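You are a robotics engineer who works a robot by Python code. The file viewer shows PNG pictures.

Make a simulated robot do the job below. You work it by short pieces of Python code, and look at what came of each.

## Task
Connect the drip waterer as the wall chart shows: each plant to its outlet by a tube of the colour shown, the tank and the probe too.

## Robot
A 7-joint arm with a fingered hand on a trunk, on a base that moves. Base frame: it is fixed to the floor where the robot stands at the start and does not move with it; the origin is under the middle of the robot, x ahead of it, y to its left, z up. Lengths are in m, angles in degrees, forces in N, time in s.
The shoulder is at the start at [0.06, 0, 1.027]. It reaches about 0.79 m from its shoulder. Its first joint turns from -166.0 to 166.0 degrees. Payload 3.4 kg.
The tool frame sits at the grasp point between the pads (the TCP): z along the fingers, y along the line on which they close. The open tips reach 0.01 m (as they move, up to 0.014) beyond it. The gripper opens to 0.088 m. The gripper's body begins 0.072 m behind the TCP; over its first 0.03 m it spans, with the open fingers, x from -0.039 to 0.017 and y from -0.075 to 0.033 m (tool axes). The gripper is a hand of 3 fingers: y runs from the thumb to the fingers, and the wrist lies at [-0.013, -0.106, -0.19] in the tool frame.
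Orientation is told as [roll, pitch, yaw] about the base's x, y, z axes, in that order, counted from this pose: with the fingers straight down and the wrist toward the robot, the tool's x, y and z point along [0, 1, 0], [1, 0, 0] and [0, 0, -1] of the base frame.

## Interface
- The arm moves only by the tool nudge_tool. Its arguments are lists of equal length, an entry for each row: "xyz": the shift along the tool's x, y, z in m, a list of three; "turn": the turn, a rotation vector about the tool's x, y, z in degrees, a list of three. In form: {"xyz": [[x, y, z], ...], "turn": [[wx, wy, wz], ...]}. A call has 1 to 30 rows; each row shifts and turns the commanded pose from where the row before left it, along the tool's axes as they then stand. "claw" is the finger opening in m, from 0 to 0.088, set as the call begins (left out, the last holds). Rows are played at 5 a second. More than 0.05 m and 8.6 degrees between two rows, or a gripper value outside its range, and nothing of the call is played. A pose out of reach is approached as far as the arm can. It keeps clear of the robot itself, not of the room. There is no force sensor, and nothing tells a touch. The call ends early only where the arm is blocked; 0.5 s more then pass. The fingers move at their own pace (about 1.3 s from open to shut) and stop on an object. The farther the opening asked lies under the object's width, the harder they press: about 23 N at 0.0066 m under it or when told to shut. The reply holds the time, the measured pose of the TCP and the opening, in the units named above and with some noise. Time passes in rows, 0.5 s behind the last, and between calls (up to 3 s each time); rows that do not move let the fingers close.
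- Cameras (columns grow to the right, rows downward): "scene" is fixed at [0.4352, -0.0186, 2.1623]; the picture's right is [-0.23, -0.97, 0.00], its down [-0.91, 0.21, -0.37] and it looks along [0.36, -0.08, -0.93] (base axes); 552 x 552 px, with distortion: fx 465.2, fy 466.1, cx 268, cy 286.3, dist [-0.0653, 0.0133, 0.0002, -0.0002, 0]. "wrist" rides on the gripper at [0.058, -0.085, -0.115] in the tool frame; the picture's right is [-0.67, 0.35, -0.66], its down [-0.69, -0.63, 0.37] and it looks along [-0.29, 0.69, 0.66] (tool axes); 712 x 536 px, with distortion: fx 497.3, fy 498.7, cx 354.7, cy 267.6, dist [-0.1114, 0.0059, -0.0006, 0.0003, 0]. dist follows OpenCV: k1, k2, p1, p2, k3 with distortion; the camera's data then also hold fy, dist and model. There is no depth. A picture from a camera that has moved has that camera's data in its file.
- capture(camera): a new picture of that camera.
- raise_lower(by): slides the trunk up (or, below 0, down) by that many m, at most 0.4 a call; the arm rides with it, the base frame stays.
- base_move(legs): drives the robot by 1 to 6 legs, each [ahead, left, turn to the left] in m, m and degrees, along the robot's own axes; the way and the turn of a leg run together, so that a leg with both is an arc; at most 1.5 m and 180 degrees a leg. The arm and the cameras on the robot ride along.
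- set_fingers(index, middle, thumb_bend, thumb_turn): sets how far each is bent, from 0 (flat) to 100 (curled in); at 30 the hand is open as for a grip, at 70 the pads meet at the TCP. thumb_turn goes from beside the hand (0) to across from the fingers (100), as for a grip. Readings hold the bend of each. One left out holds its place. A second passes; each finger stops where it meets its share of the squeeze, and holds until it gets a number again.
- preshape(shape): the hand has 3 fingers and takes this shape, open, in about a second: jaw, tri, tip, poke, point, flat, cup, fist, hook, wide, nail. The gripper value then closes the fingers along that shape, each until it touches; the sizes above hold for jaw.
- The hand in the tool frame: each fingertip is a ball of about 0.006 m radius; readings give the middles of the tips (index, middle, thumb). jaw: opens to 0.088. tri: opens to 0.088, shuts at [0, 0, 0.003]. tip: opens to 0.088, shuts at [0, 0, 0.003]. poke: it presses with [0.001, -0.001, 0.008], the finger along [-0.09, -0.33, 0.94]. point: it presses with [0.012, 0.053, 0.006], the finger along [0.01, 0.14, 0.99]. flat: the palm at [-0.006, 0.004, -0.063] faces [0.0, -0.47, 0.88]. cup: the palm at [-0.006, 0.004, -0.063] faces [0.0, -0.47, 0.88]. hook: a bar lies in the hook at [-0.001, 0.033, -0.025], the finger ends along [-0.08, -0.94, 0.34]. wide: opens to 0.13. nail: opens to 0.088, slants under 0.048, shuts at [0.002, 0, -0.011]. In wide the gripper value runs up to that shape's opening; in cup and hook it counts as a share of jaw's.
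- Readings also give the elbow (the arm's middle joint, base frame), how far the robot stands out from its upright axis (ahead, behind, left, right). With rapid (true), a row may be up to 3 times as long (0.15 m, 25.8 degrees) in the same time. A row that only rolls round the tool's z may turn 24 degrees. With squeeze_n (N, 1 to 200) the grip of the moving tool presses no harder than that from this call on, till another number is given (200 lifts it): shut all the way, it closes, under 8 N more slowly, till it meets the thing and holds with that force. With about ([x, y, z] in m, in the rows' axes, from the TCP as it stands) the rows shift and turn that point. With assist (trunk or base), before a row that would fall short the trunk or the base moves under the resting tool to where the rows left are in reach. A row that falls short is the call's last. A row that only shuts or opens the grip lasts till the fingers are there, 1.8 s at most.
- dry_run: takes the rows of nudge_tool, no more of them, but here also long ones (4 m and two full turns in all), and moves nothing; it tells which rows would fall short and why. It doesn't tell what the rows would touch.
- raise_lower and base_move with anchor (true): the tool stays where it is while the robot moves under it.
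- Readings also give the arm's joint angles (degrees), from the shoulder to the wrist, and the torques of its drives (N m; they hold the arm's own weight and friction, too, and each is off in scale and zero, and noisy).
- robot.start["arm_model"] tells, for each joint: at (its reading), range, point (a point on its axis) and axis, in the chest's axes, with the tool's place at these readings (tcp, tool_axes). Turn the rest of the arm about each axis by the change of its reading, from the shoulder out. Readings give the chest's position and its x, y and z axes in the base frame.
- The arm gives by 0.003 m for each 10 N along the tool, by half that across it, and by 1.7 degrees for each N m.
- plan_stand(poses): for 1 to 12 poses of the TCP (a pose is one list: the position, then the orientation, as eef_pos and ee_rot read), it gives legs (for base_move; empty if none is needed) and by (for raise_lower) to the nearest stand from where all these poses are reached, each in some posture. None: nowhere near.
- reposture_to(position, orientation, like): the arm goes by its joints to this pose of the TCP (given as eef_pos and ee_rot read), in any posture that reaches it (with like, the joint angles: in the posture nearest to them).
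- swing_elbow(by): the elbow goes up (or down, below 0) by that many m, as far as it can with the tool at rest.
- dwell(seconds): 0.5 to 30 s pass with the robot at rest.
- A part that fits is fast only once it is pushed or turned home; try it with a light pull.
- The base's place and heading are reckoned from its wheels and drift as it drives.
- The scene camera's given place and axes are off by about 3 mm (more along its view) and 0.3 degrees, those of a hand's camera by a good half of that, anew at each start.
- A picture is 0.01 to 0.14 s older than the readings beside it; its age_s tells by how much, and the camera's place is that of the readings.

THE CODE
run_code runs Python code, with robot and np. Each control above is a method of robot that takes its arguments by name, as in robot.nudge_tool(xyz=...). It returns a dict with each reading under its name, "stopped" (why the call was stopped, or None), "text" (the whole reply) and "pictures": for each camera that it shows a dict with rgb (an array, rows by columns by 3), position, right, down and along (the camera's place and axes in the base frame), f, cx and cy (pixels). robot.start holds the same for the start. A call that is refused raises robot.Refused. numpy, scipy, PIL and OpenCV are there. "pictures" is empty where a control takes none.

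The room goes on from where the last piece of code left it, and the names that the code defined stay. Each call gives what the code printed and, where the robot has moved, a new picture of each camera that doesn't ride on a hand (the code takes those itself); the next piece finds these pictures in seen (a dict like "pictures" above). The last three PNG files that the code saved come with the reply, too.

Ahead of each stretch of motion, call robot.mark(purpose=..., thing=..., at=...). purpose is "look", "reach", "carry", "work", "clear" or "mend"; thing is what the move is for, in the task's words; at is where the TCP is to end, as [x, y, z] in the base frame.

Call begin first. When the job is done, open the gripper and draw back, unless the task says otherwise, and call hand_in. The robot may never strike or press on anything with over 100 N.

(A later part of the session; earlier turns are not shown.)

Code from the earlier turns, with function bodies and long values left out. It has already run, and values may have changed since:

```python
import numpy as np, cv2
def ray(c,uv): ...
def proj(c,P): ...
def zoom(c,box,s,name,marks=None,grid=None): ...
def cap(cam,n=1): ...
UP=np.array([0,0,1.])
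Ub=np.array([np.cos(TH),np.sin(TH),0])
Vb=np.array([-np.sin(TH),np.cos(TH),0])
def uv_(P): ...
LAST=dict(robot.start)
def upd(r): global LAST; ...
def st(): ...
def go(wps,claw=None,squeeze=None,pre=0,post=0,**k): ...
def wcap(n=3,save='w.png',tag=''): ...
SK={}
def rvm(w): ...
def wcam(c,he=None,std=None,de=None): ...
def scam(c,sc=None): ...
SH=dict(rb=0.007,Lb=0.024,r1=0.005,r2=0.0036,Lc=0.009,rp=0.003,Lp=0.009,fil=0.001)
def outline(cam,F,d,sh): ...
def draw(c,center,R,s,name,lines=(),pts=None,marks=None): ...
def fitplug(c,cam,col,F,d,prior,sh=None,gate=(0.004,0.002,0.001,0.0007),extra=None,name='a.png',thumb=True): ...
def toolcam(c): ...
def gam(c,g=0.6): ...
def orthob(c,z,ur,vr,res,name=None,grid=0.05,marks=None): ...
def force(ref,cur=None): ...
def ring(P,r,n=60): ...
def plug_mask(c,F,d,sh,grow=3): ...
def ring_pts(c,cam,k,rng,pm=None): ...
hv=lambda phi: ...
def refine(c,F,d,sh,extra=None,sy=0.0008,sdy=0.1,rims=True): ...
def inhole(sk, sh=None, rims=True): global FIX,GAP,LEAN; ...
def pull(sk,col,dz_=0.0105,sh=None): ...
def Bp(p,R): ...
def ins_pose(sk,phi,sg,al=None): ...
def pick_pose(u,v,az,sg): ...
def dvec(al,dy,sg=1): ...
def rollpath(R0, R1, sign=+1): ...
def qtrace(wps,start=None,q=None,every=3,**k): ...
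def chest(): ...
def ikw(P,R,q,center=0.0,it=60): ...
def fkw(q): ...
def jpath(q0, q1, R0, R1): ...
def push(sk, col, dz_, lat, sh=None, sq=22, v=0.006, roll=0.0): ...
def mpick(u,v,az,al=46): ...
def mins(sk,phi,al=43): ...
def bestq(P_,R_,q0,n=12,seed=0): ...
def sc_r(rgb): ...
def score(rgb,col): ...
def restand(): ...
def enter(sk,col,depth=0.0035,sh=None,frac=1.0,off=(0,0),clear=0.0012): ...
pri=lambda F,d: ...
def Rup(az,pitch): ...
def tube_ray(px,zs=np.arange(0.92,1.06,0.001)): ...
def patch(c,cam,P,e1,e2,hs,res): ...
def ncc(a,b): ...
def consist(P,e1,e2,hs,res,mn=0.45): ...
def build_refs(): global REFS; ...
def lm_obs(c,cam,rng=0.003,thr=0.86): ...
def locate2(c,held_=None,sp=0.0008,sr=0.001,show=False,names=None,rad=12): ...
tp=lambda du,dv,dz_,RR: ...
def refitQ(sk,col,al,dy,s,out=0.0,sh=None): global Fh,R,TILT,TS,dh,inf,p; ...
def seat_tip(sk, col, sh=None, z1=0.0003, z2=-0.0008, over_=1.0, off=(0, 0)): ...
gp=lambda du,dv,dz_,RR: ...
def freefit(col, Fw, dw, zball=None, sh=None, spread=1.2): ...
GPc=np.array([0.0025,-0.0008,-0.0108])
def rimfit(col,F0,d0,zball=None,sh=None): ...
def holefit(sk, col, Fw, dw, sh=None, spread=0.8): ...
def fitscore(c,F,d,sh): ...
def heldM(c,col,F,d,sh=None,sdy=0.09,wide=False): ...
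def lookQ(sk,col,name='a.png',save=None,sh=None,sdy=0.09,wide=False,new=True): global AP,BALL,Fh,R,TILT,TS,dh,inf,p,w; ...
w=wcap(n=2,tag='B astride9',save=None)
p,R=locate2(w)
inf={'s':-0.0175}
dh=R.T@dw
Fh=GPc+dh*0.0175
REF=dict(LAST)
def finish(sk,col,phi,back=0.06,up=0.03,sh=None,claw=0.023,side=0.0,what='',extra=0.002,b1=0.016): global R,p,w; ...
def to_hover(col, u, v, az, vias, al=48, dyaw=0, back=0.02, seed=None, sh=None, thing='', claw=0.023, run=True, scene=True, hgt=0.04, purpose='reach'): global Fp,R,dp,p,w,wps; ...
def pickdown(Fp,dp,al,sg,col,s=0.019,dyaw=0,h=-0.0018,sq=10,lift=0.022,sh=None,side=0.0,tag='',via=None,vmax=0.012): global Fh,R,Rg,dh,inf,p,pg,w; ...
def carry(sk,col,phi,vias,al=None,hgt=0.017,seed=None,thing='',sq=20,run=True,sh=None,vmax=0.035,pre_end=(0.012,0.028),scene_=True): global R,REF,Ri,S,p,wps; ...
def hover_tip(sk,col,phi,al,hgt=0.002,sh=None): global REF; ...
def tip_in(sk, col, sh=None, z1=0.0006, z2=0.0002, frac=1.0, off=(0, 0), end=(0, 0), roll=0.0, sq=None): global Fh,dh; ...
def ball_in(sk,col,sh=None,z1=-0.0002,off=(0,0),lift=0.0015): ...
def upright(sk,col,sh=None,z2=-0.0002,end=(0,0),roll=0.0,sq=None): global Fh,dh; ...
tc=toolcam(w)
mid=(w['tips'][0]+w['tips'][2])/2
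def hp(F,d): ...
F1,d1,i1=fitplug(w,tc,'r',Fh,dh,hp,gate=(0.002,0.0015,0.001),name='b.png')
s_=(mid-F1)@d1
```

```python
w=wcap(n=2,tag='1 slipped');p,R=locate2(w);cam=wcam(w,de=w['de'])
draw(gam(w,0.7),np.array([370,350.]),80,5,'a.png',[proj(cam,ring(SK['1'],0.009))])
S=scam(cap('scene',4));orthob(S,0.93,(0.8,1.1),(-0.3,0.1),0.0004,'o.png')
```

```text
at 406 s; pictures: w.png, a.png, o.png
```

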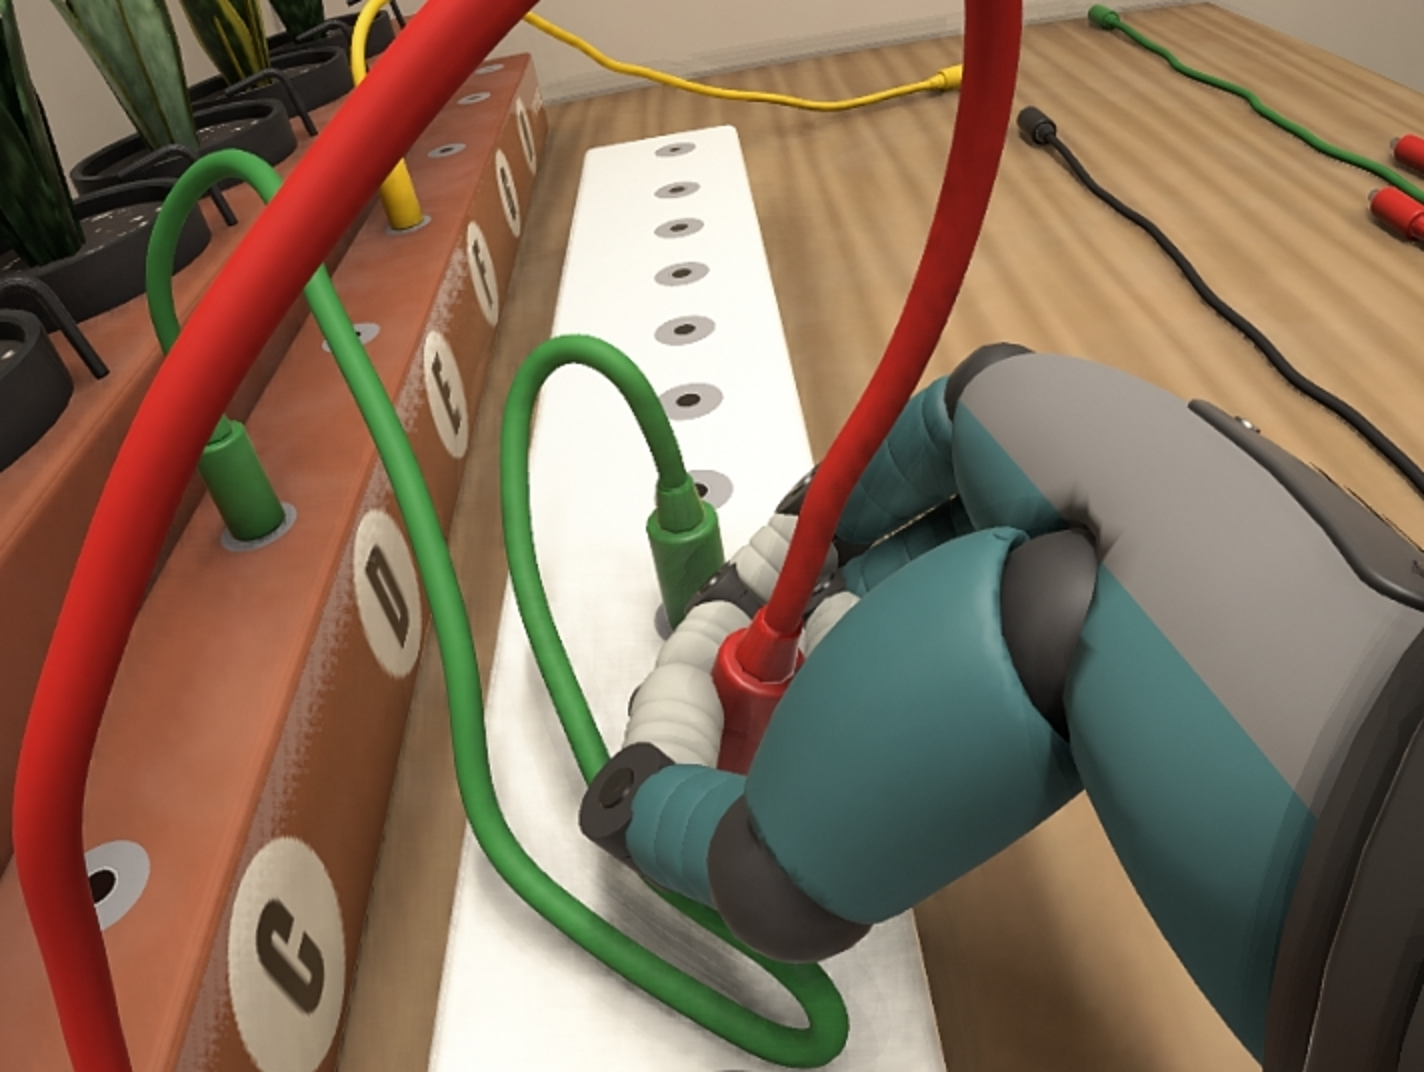

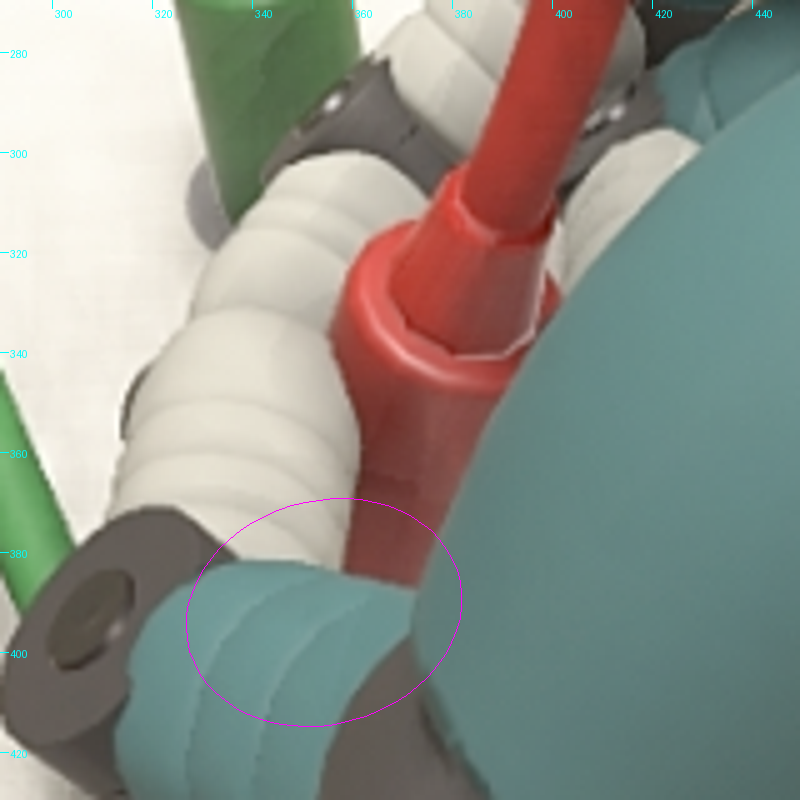

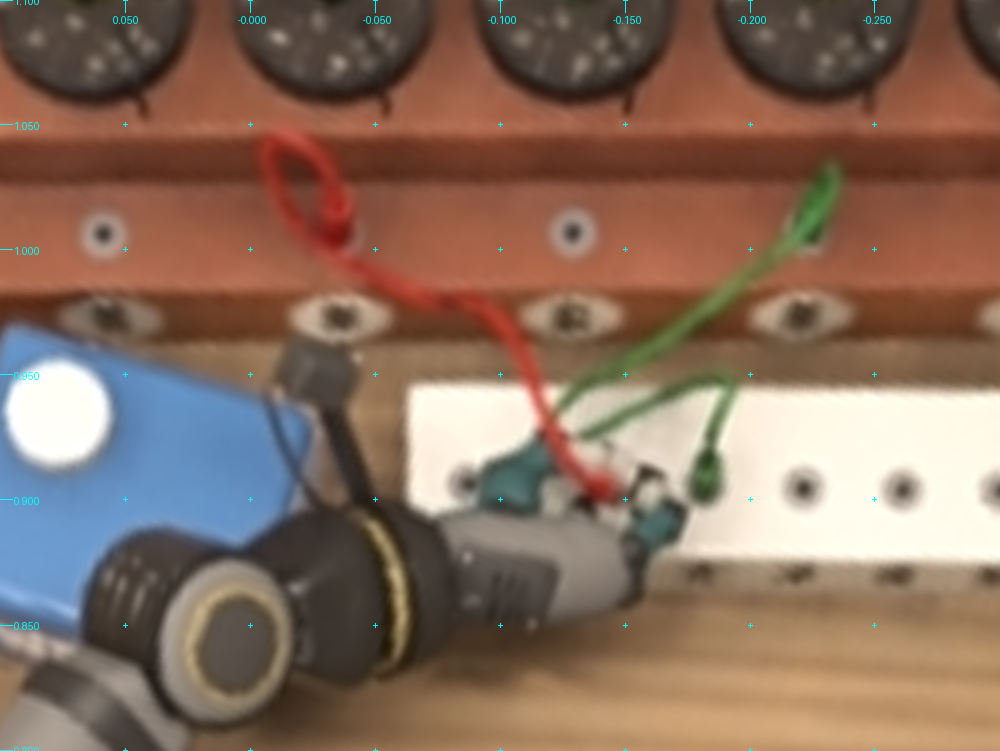

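```python
sk_='1';tc=toolcam(w)
best=[]
for al in (48,58):
    d0=dvec(al,0.05,-1);rr=ray(tc,np.array([381,329.])).reshape(-1,3)[0]
    for yy in (-0.002,0.002):
        rear=tc['position']+rr*((yy-tc['position'][1])/rr[1]);F0=rear+d0*0.0243
        F1,d1=rimfit('r',F0,d0,None);best.append((fitscore(w,F1,d1,SH),F1,d1))
best.sort(key=lambda a:-a[0]);print([b[0] for b in best]);F1,d1=rimfit('r',best[0][1],best[0][2],None)
```

```text
al 50.2 dy 0.21 s -9.1 out -10.8 y -0.3 ball [-7.7 -1.1  3.8] d [ 0.13 -0.29 -0.95] 18 0.34 [1.03 1.74 1.99 0.87 1.13]
al 43.9 dy -0.04 s -11.0 out -12.1 y -1.8 ball [-8.1  5.1  2.4] d [ 0.14 -0.02 -0.99] 20 0.27 [2.19 4.11 4.34 1.8  1.84]
al 56.5 dy -0.14 s -12.2 out -8.9 y -0.5 ball [-0.9  2.4  0.9] d [ 0.37 -0.02 -0.93] 21 0.14 [0.6  1.1  1.27 1.07 0.69]
al 57.7 dy 0.11 s -17.6 out -8.3 y 5.1 ball [-2.7 -8.5 -3.5] d [ 0.29 -0.25 -0.92] 26 0.1 [0.3  0.41 0.55 0.69 0.81]
[np.float64(28.57633623047664), np.float64(17.72910206346951), np.float64(7.502043246357006), np.float64(5.920470443916521)]
al 56.5 dy -0.13 s -12.2 out -8.9 y -0.4 ball [-0.9  2.3  0.8] d [ 0.37 -0.02 -0.93] 19 0.14 [0.6  1.1  1.29 1.14 0.7 ]
at 406 s; pictures: a.png
```

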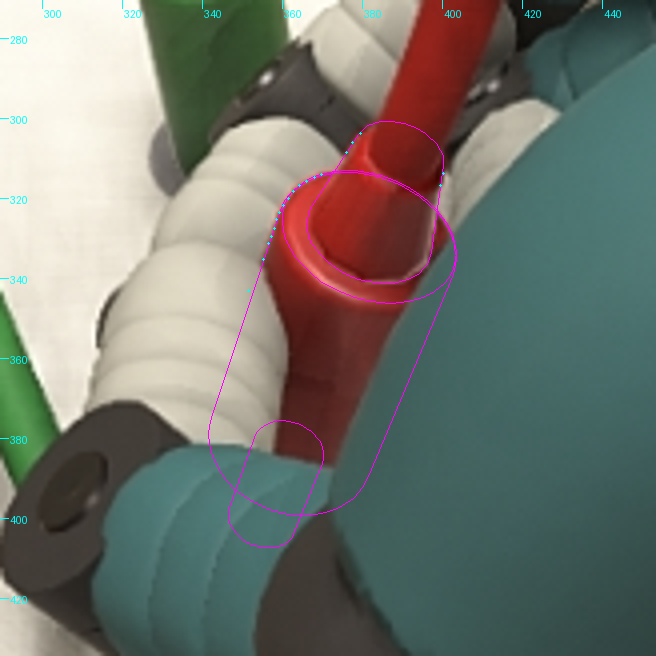

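```python
h_=hv(-24);Fw,dw=p+R@F1,R@d1
robot.mark(purpose='mend',thing='red plug at outlet 1, grip anew',at=list(map(float,SK['1']+UP*0.023-R@GPc)))
tgt=SK['1']+UP*0.0215-h_*0.001
go([(tgt-R@GPc,R)],start=(p,R),vmax=0.004,claw=0.018,pre=1,post=1);st()
w=wcap(n=2,tag='1 astride');p,R=locate2(w)
def seek(sk,col,sh=None,leans=((0,0),(15,0),(-15,0),(8,12))):
    # a plug standing in or near the hole between the open fingers: several starts
    sh=sh or SH;out=[];h=R[:,2]-UP*R[2,2];h/=np.linalg.norm(h);l=np.cross(UP,h)
    import io,contextlib
    for a,b in leans:
        d=-(UP+h*np.tan(np.radians(a))+l*np.tan(np.radians(b)));d/=np.linalg.norm(d)
        try:
            with contextlib.redirect_stdout(io.StringIO()): Fw,dw=holefit(sk,col,SK[sk]-d*(sh['Lp']-0.003),d,sh=sh)
            out.append((fitscore(w,R.T@(Fw-p),R.T@dw,sh),Fw,dw))
        except Exception as e: pass
    out.sort(key=lambda a:-a[0]);print('scores',[int(o[0]) for o in out]);return holefit(sk,col,out[0][1],out[0][2],sh=sh,spread=0.15)
Fw,dw=seek('1','r')
```

```text
t 407.6 uvz [ 0.9143 -0.1476  0.9323] rpy [53.9, -0.1, -104.5] gap 0.0184 q [-29.9, 97.3, -90.1, 68.2, 52.6, 37.2, 118.4] elb [0.5487 0.1847 1.0531]
   tips [[0.001, 0.0154, -0.0101], [-0.0075, -0.0035, -0.0385], [0.0019, -0.0168, -0.0122]] bend [72.0, 93.0, 50.0, 100.0] tq [0.88, -11.36, -5.53, 0.68, -0.19, -0.17, -0.15]
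scores [59, 16, 16, -5]
al 52.2 dy -0.23 s -12.8 out -4.1 y 5.6 gap 6.5 lean [-19.5  -5.9] 71 0.13
at 408 s; pictures: scene, w.png, a.png
```

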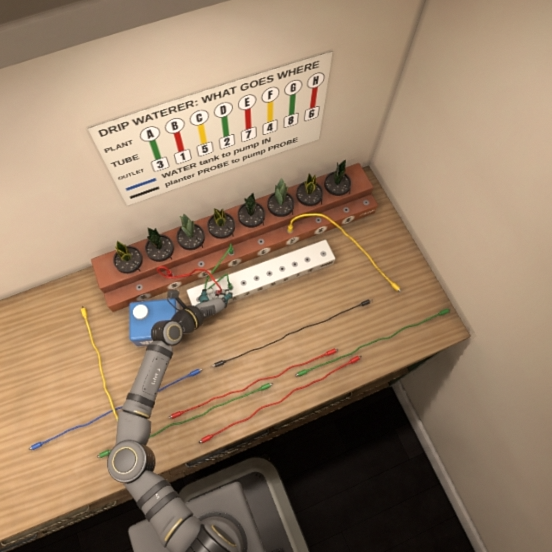

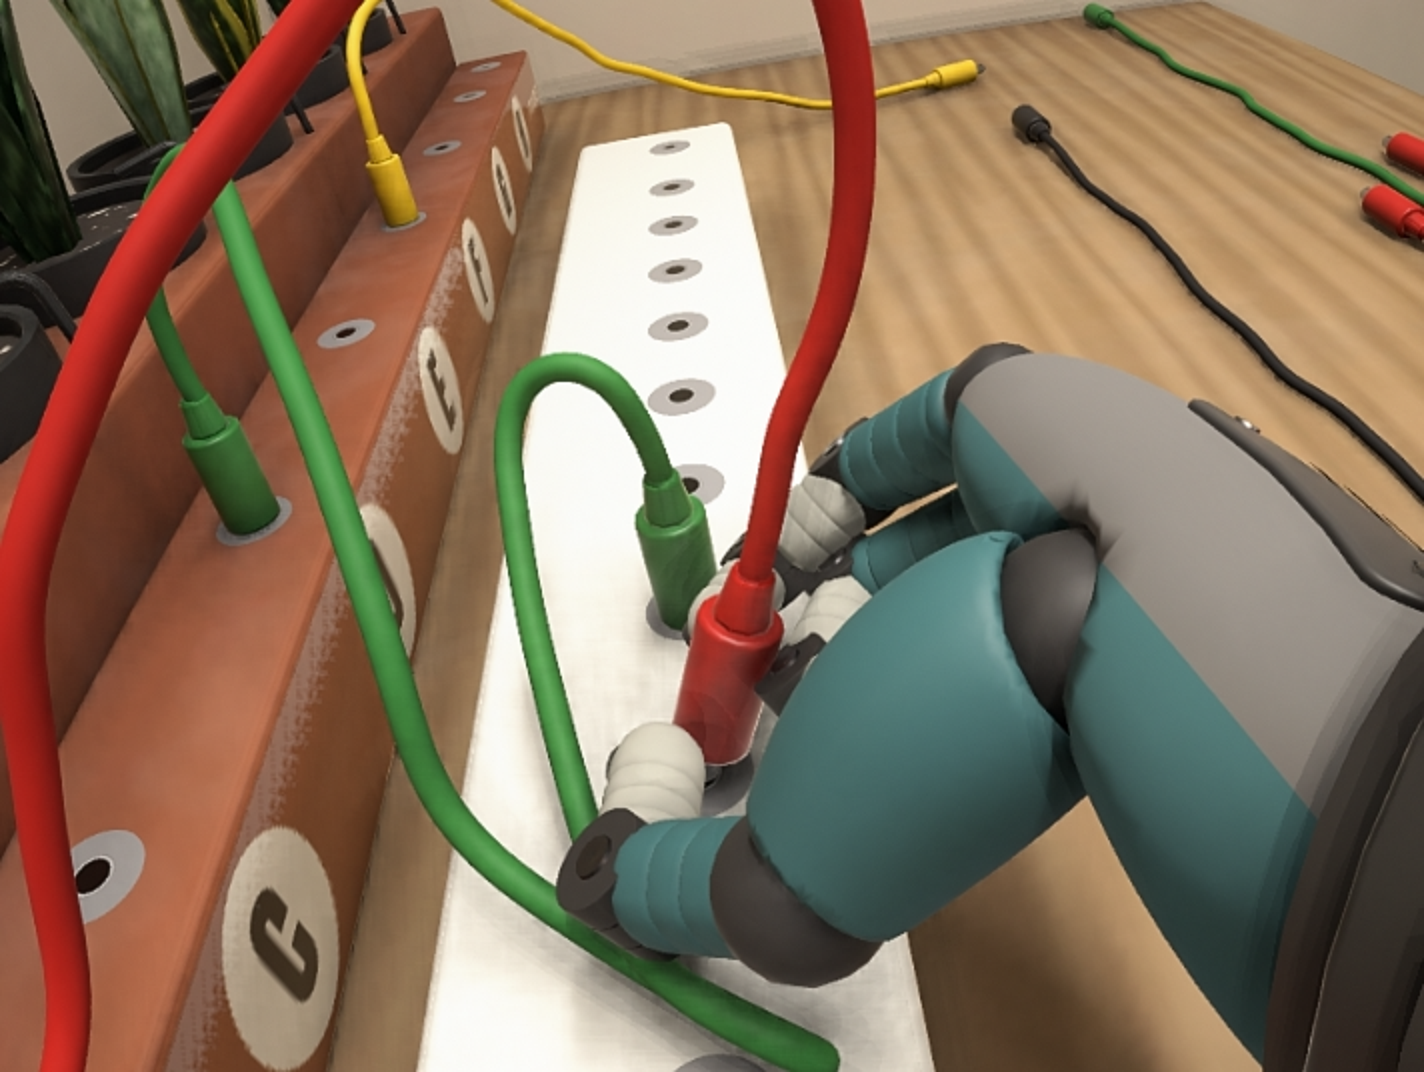

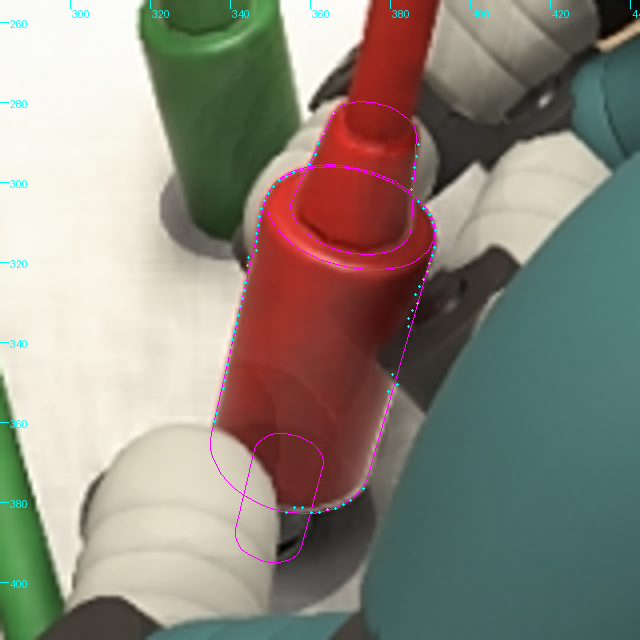

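```python
def astride(sk,col,s=0.0155,out=0.0012,sh=None,claw=None,yfrac=1.0):
    global w,p,R,Fw,dw
    d1=R.T@dw;n=np.array([d1[2],0,-d1[0]]);n/=np.linalg.norm(n);mv=R.T@(Fw-dw*s-p)-n*out-GPc;mv[1]*=yfrac
    go([(p+R@mv,R)],start=(p,R),vmax=0.004,post=1,claw=claw);st()
    w=wcap(n=2,tag=sk+' astride',save=None);p,R=locate2(w);Fw,dw=holefit(sk,col,Fw,dw,sh=sh)
astride('1','r',yfrac=0.7)
```

```text
t 408.9 uvz [ 0.9079 -0.1489  0.9324] rpy [53.9, 0.0, -104.5] gap 0.0181 q [-30.9, 96.9, -89.2, 70.6, 53.0, 36.0, 117.1] elb [0.5447 0.1899 1.0557]
   tips [[0.001, 0.0154, -0.0101], [-0.0075, -0.0035, -0.0385], [0.0014, -0.016, -0.0114]] bend [71.0, 93.0, 50.0, 100.0] tq [0.68, -11.74, -5.43, 1.14, -0.21, -0.13, -0.16]
al 61.5 dy -0.37 s -13.3 out -3.4 y 4.6 gap 6.4 lean [-29.5 -10.3] 80 0.07
at 409 s; pictures: scene, a.png
```

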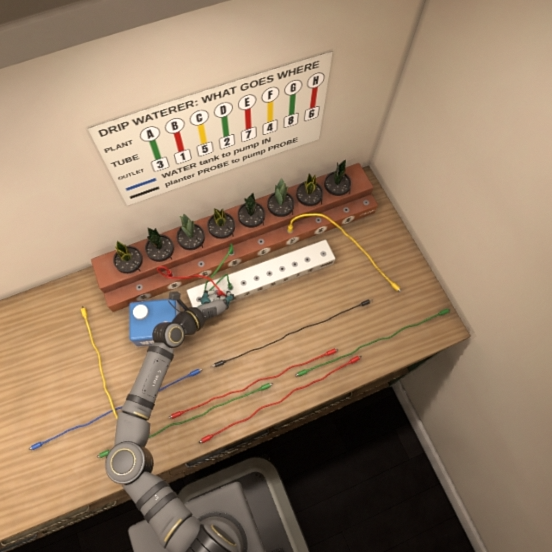

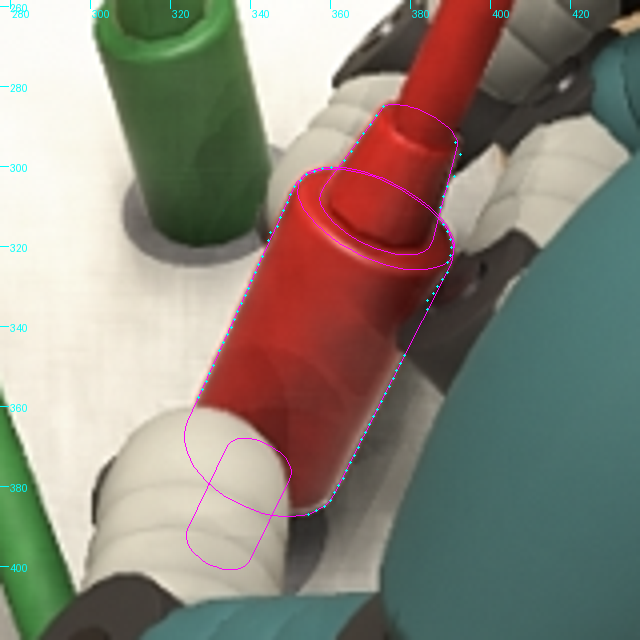

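```python
ax=Fw-dw*0.0135;want=SK['1']+UP*0.0205
mv=want-ax;mv[2]=0.004
go([(p+mv*1.0+Vb*-0.0015,R)],start=(p,R),vmax=0.004,post=1,claw=0.0145);st()
w=wcap(n=2,tag='1 astride');p,R=locate2(w);Fw,dw=seek('1','r',leans=((0,0),(12,0),(-12,0)))
```

```text
t 410.7 uvz [ 0.9171 -0.1469  0.9366] rpy [53.9, -0.1, -104.5] gap 0.0163 q [-28.9, 97.1, -90.5, 66.3, 52.0, 38.0, 119.0] elb [0.5481 0.177  1.0516]
   tips [[0.0026, 0.0139, -0.01], [-0.0065, -0.0024, -0.0404], [0.0019, -0.0152, -0.0117]] bend [72.0, 93.0, 50.0, 100.0] tq [0.73, -12.31, -5.94, 1.01, -0.24, -0.43, -0.07]
scores [50, 47, 45]
al 41.9 dy -0.15 s -15.9 out -4.7 y 5.7 gap 7.1 lean [-8.6 -5.2] 50 0.16
at 411 s; pictures: scene, w.png, a.png
```

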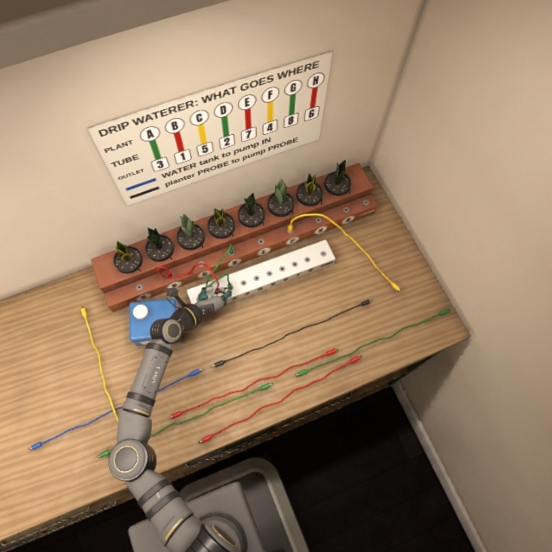

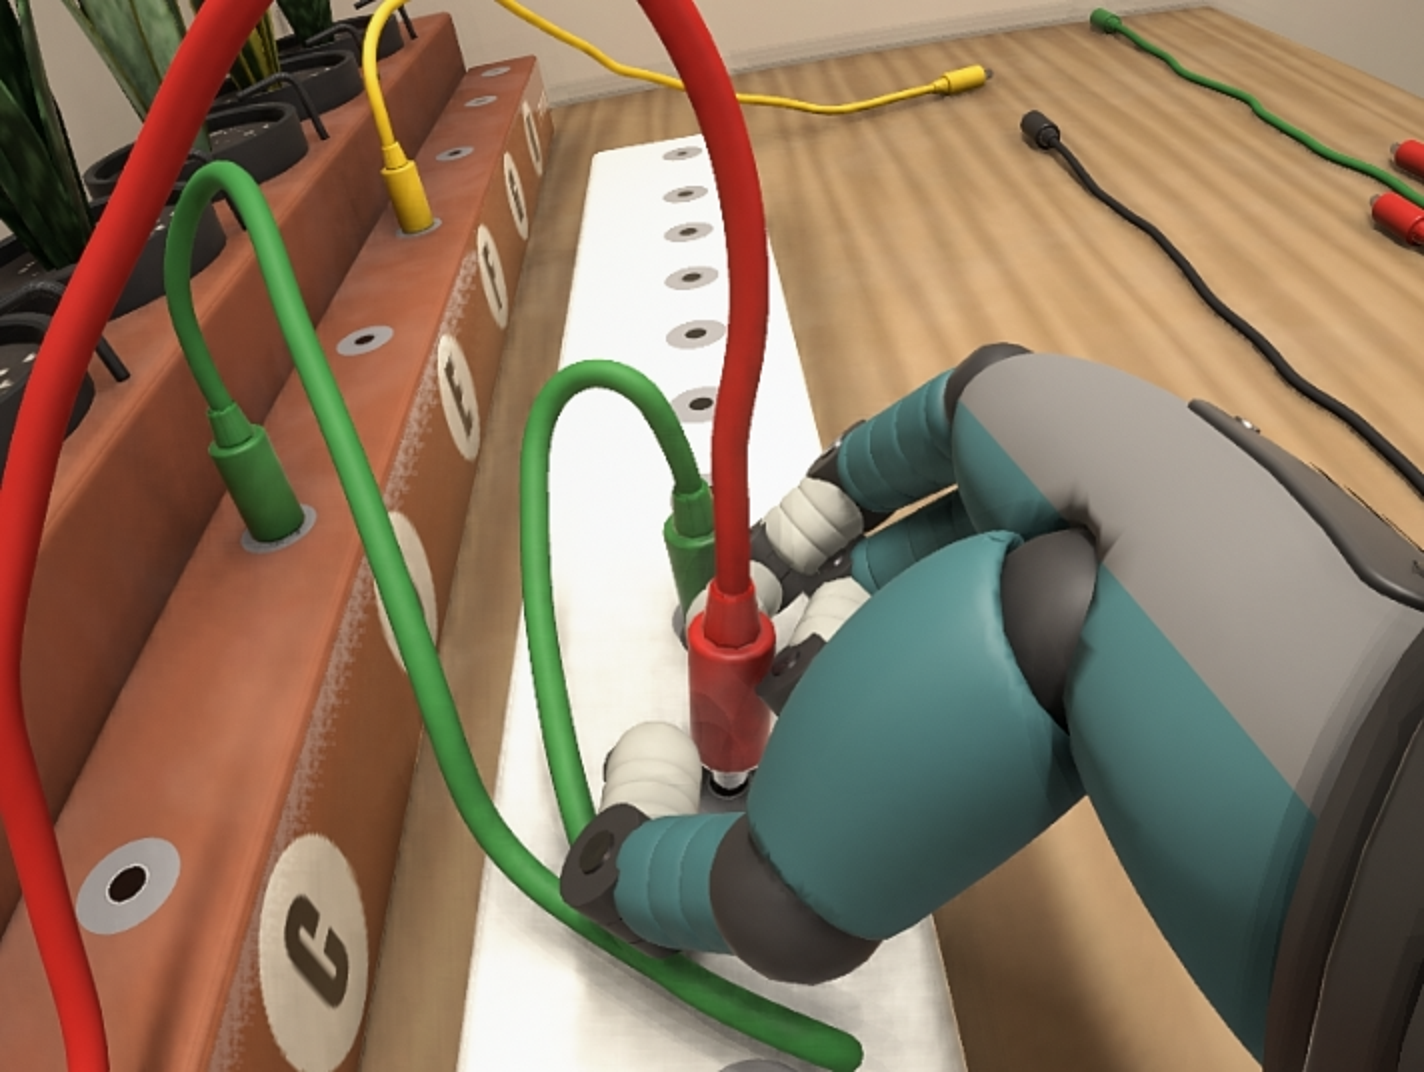

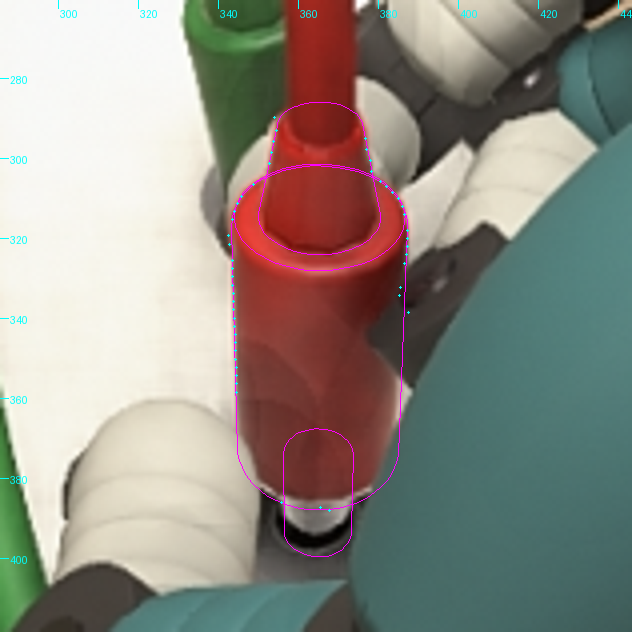

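```python
import inspect
print(GPc,SH)
print({k:v for k,v in LAST.items() if k not in('pictures','text')})
w=wcap(n=2,tag='1 again')
```

```text
[ 0.0025 -0.0008 -0.0108] {'rb': 0.00645, 'Lb': 0.0243, 'r1': 0.0045, 'r2': 0.00305, 'Lc': 0.008, 'rp': 0.0028, 'Lp': 0.009, 'fil': 0.0006}
{'stopped': None, 'clock': 410.7, 'eef_pos': [0.9287, 0.0097, 0.9366], 'ee_rot': [53.9, -0.1, -104.5], 'finger_gap': 0.0163, 'shape': 'nail', 'bend': [72.0, 93.0, 50.0, 100.0], 'fingertips': [[0.0026, 0.0139, -0.01], [-0.0065, -0.0024, -0.0404], [0.0019, -0.0152, -0.0117]], 'joint angles': [-28.9, 97.1, -90.5, 66.3, 52.0, 38.0, 119.0], 'joint torques': [0.73, -12.31, -5.94, 1.01, -0.24, -0.43, -0.07], 'elbow': [0.5104, 0.2668, 1.0516], "joints allow a turn about the tool's z of": [90.0, -360.0], 'trunk travel left (down, up)': [-0.56, 0.03], 'robot x, y, heading': [0.2276, 0.1235, 9.6], 'stands out': [0.688, 0.251, 0.262, 0.27], 'chest position': [0.2284, 0.125, 1.0863], 'chest axes': [[0.9864, 0.1641, -0.0001], [-0.1641, 0.9864, -0.0005], [0.0, 0.0005, 1.0]]}
at 411 s; pictures: w.png
```

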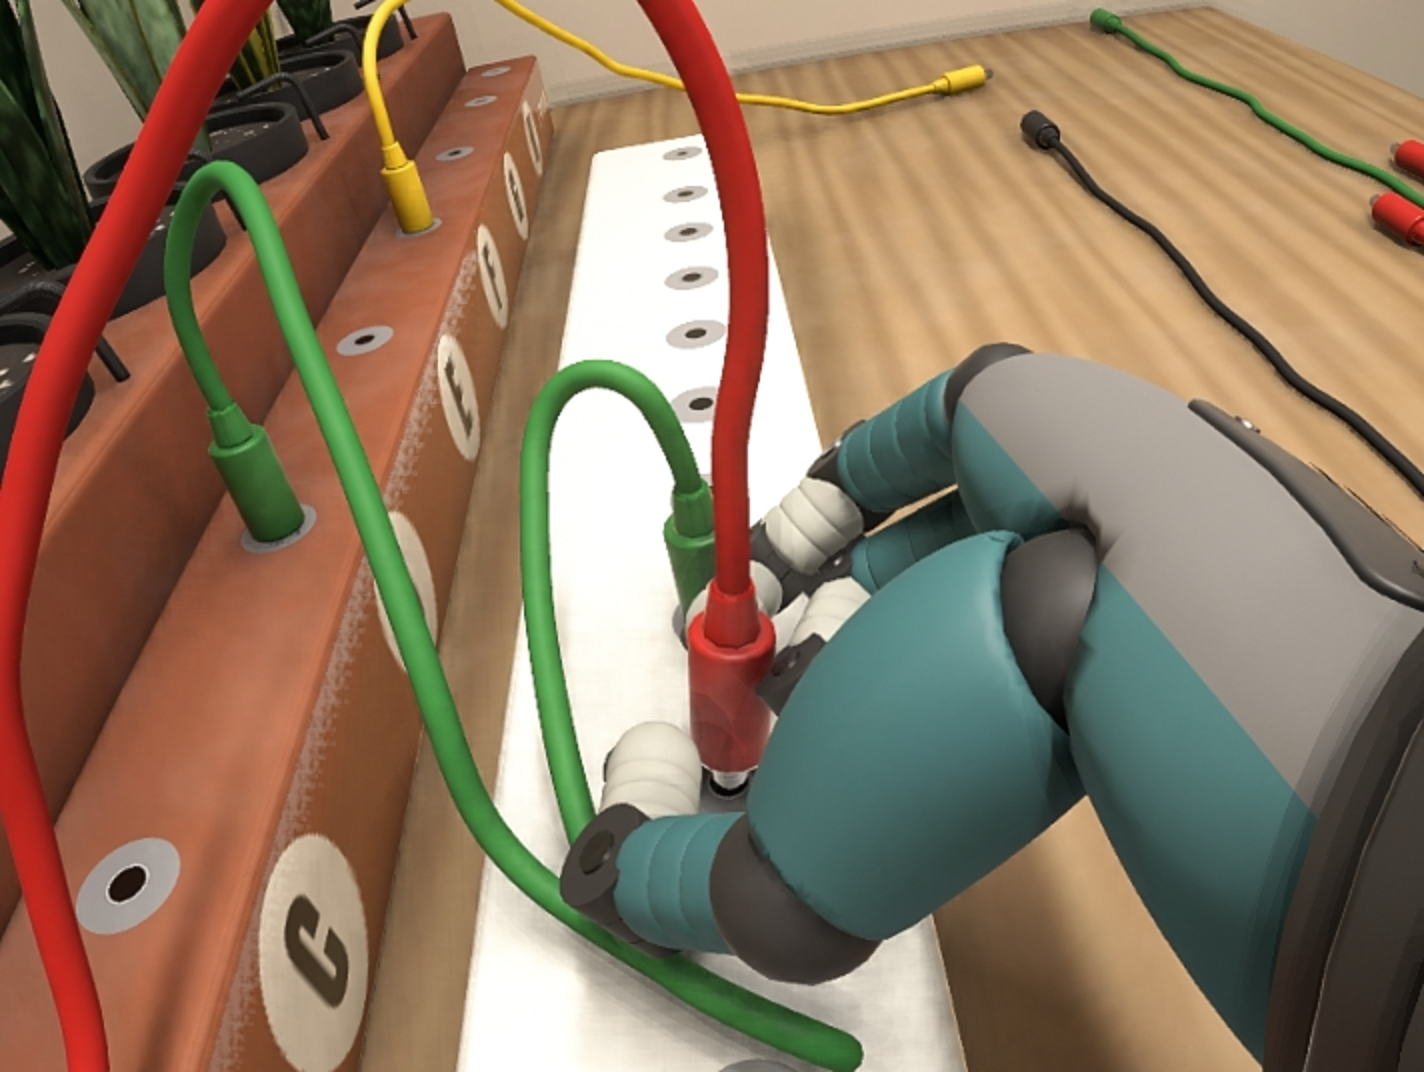

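```python
robot.mark(purpose='mend',thing='red tube plug at outlet 1',at=list(map(float,p)))
r=upd(robot.set_fingers(middle=88));st()
w=wcap(n=2,tag='1 mid88');p,R=locate2(w);Fw,dw=holefit('1','r',Fw,dw)
```

```text
t 411.8 uvz [ 0.9172 -0.1467  0.9366] rpy [53.9, -0.1, -104.5] gap 0.0121 q [-28.9, 97.1, -90.5, 66.4, 52.0, 38.0, 119.0] elb [0.5481 0.177  1.0516]
   tips [[0.0026, 0.0139, -0.01], [-0.0071, -0.0109, -0.0311], [0.002, -0.0129, -0.0121]] bend [72.0, 89.0, 50.0, 100.0] tq [1.07, -12.33, -5.95, 0.85, -0.23, -0.39, -0.03]
al 33.9 dy -0.05 s -15.7 out -0.5 y 3.8 gap 8.3 lean [ 0.9 -3.5] 36 0.26
at 412 s; pictures: scene, w.png, a.png
```

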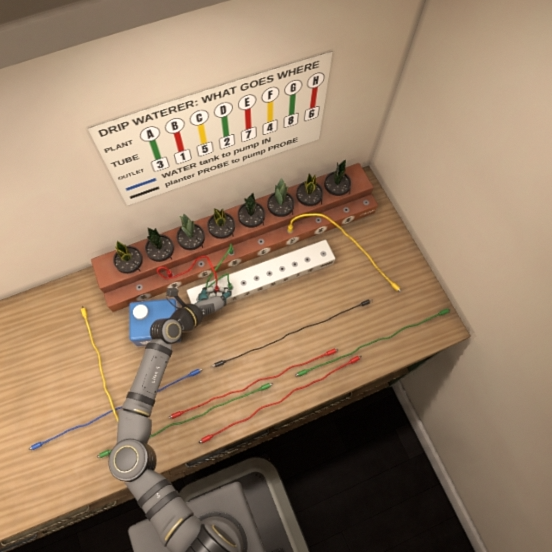

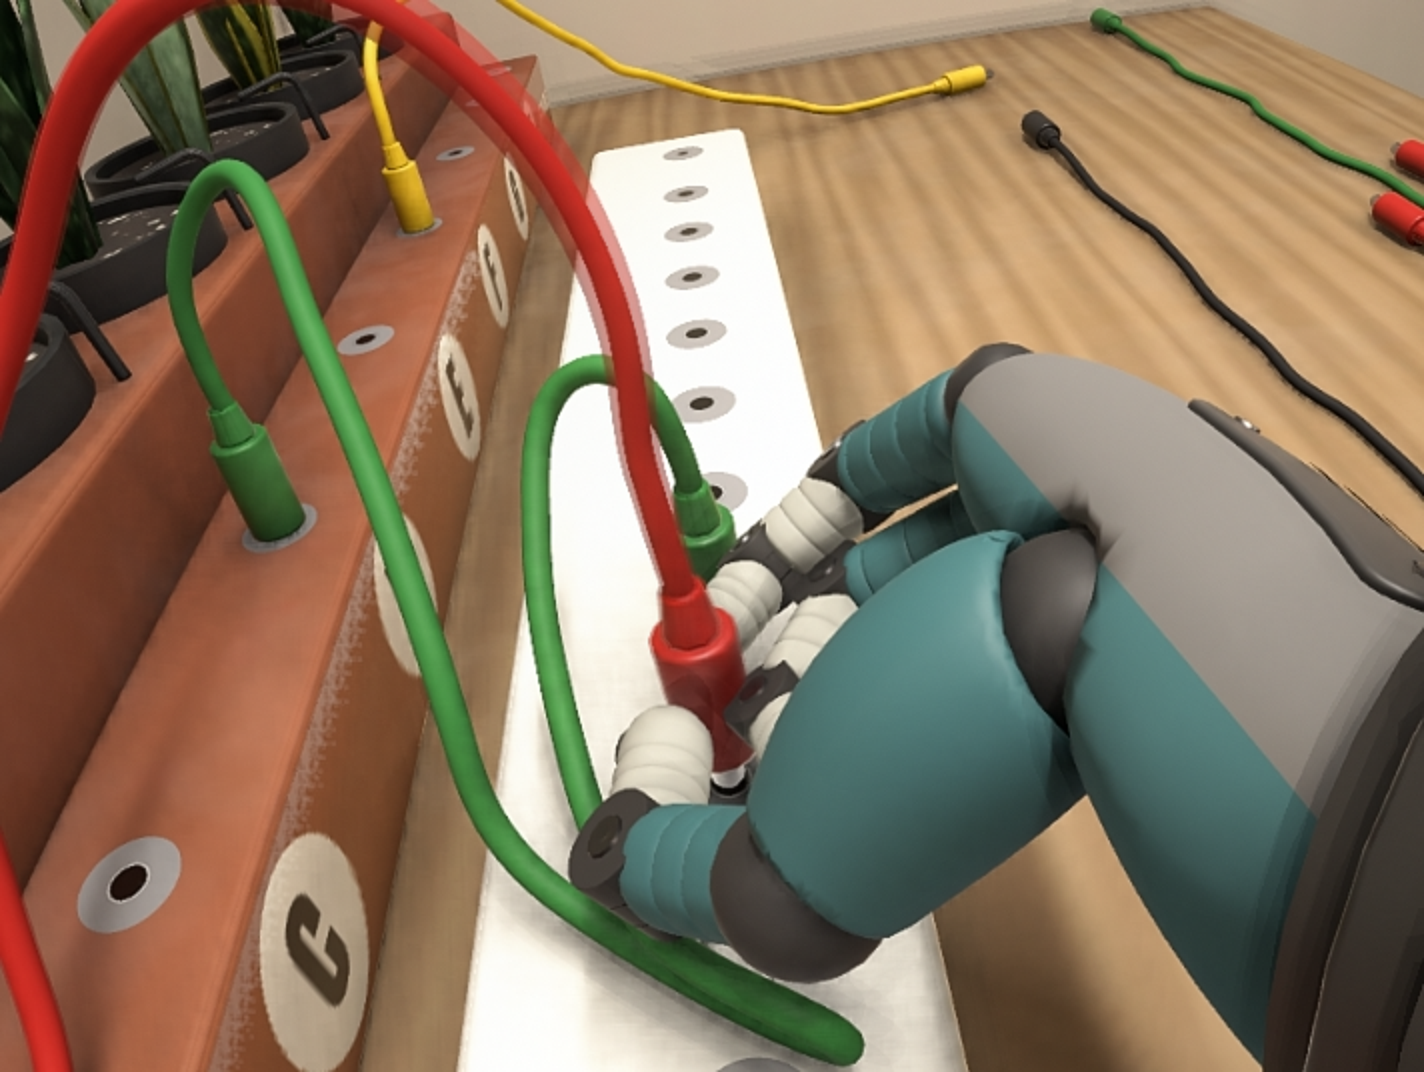

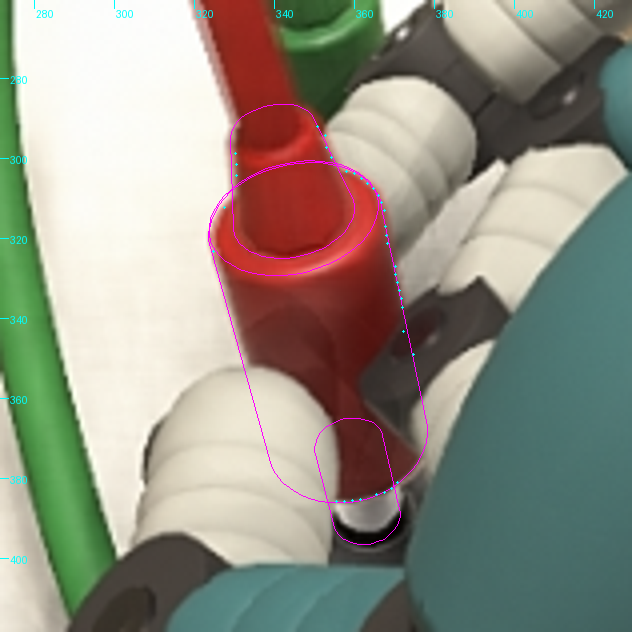

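```python
w=wcap(n=3,tag='1 mid88b',save=None);p,R=locate2(w);Fw,dw=seek('1','r')
tc=toolcam(w);cam=wcam(w,de=w['de'])
draw(gam(w,0.7),proj(cam,Fw-dw*0.006),60,7,'a.png',list(outline(cam,Fw,dw,SH))+[proj(cam,ring(SK['1'],0.009)),proj(cam,ring(SK['1'],0.0033))])
print(uv_(Fw+dw*0.0062-SK['1'])*1e3)
```

```text
scores [50, 48, 46, 44]
al 32.4 dy -0.05 s -16.5 out 0.2 y 4.5 gap 7.5 lean [ 2.2 -4.2] 55 0.21
[ 0.1254 -1.1224  1.2917]
at 412 s; pictures: a.png
```

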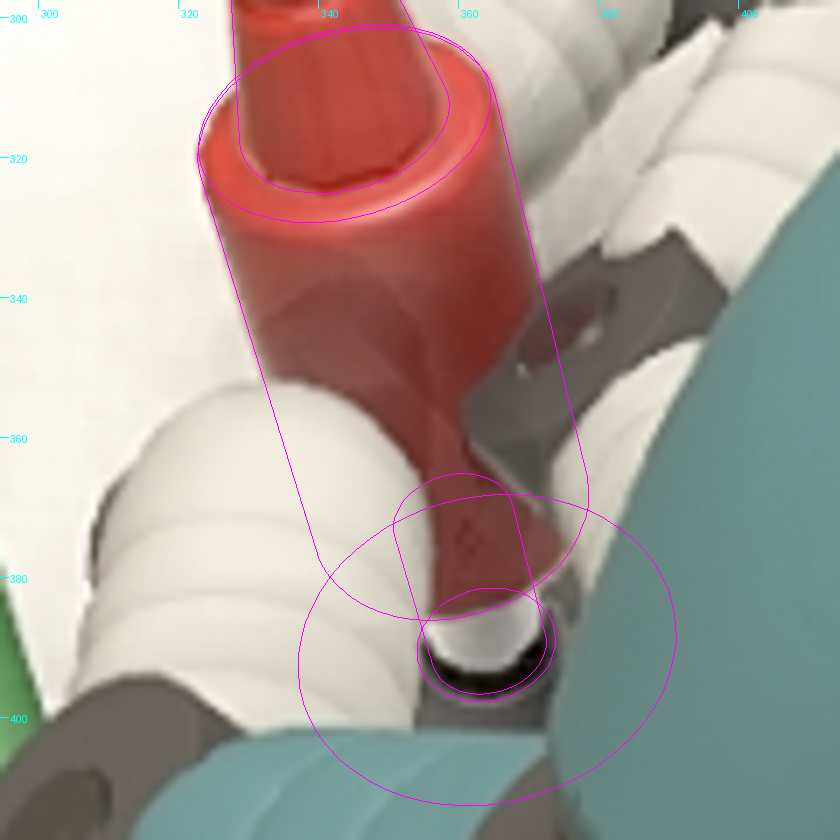

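```python
r=upd(robot.set_fingers(middle=86));st()
w=wcap(n=1,save=None);w=wcap(n=3,tag='1 mid86');p,R=locate2(w);Fw,dw=seek('1','r')
```

```text
t 413.0 uvz [ 0.9172 -0.1467  0.9365] rpy [53.9, -0.1, -104.5] gap 0.0121 q [-28.9, 97.1, -90.5, 66.4, 52.0, 38.0, 119.0] elb [0.5481 0.177  1.0516]
   tips [[0.0026, 0.0139, -0.01], [-0.008, -0.0123, -0.0261], [0.002, -0.0129, -0.0121]] bend [72.0, 86.0, 50.0, 100.0] tq [0.75, -12.09, -6.2, 1.11, -0.24, -0.41, -0.03]
scores [39, 38, 34, 2]
al 13.3 dy 0.07 s -12.3 out 8.1 y 0.6 gap 9.7 lean [21.9 -5.2] 37 0.31
at 413 s; pictures: scene, w.png, a.png
```

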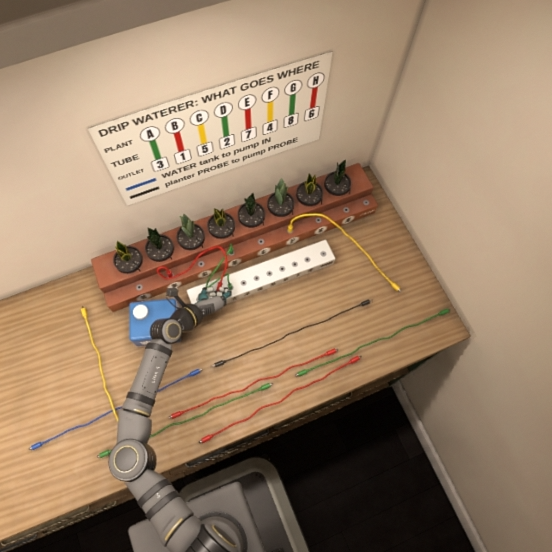

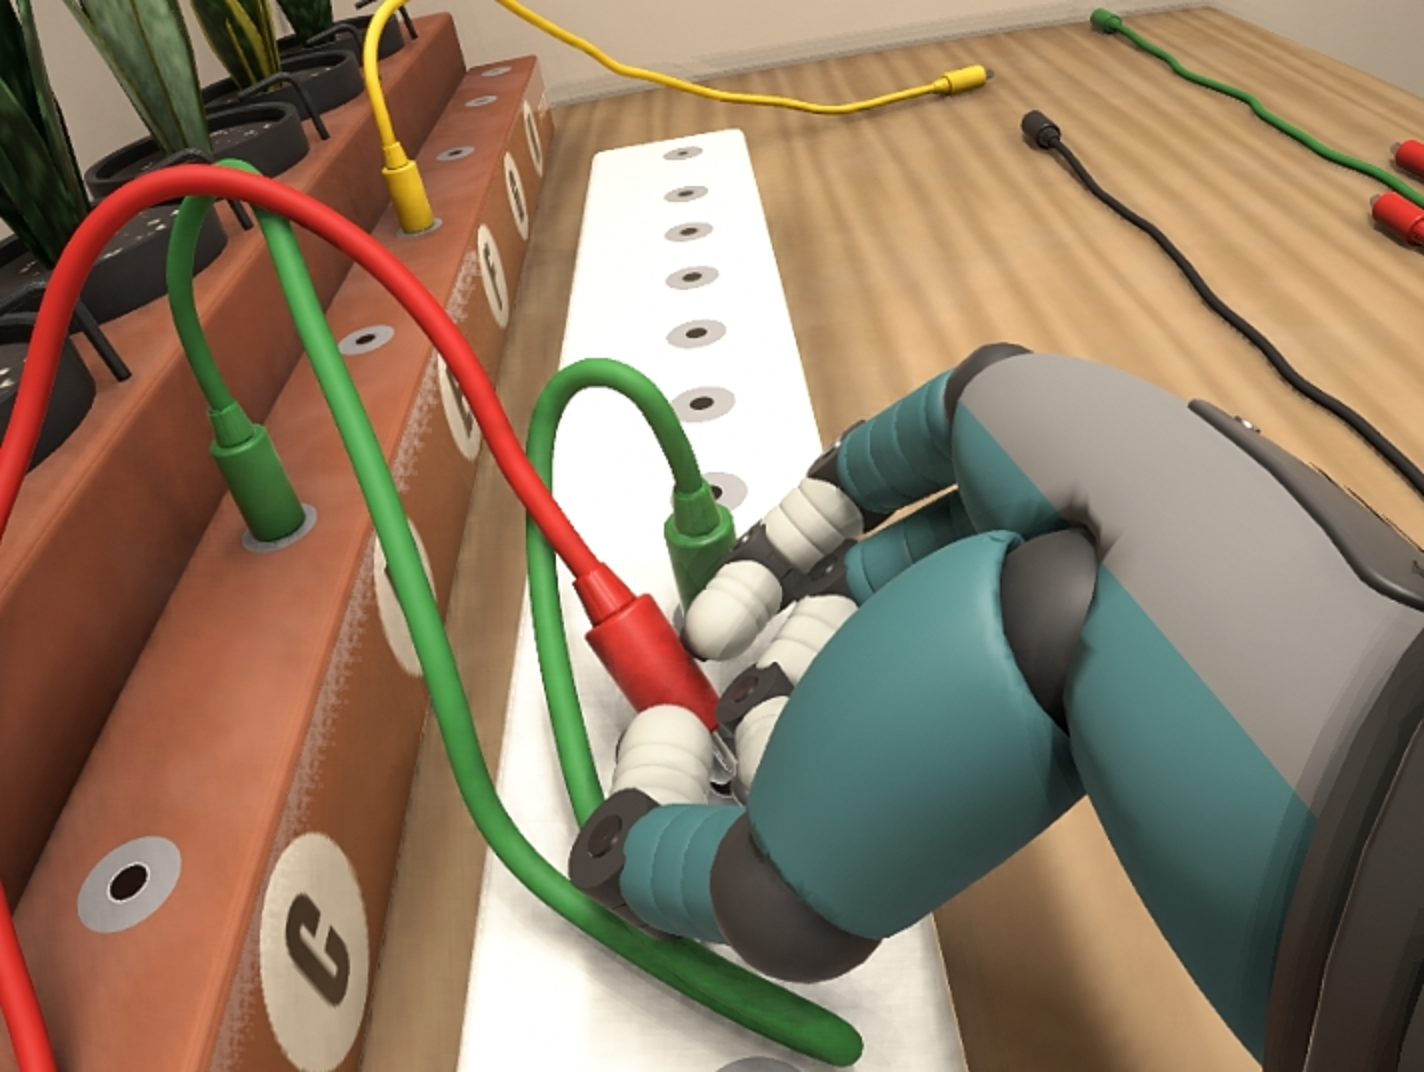

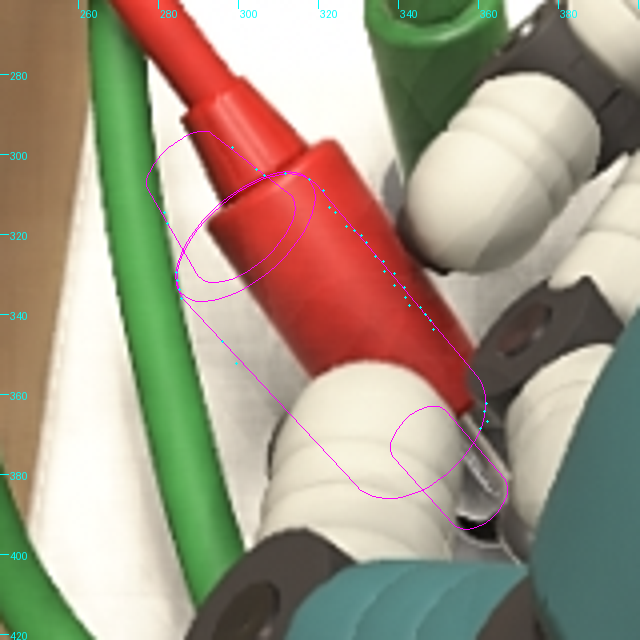

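```python
w=wcap(n=4,tag='1 mid86b',save=None);p,R=locate2(w);cam=wcam(w,de=w['de'])
draw(gam(w,0.7),np.array([340,350]),65,8,'a.png',[proj(cam,ring(SK['1'],0.009)),proj(cam,ring(SK['1'],0.0033))])
```

```text
at 413 s; pictures: a.png
```

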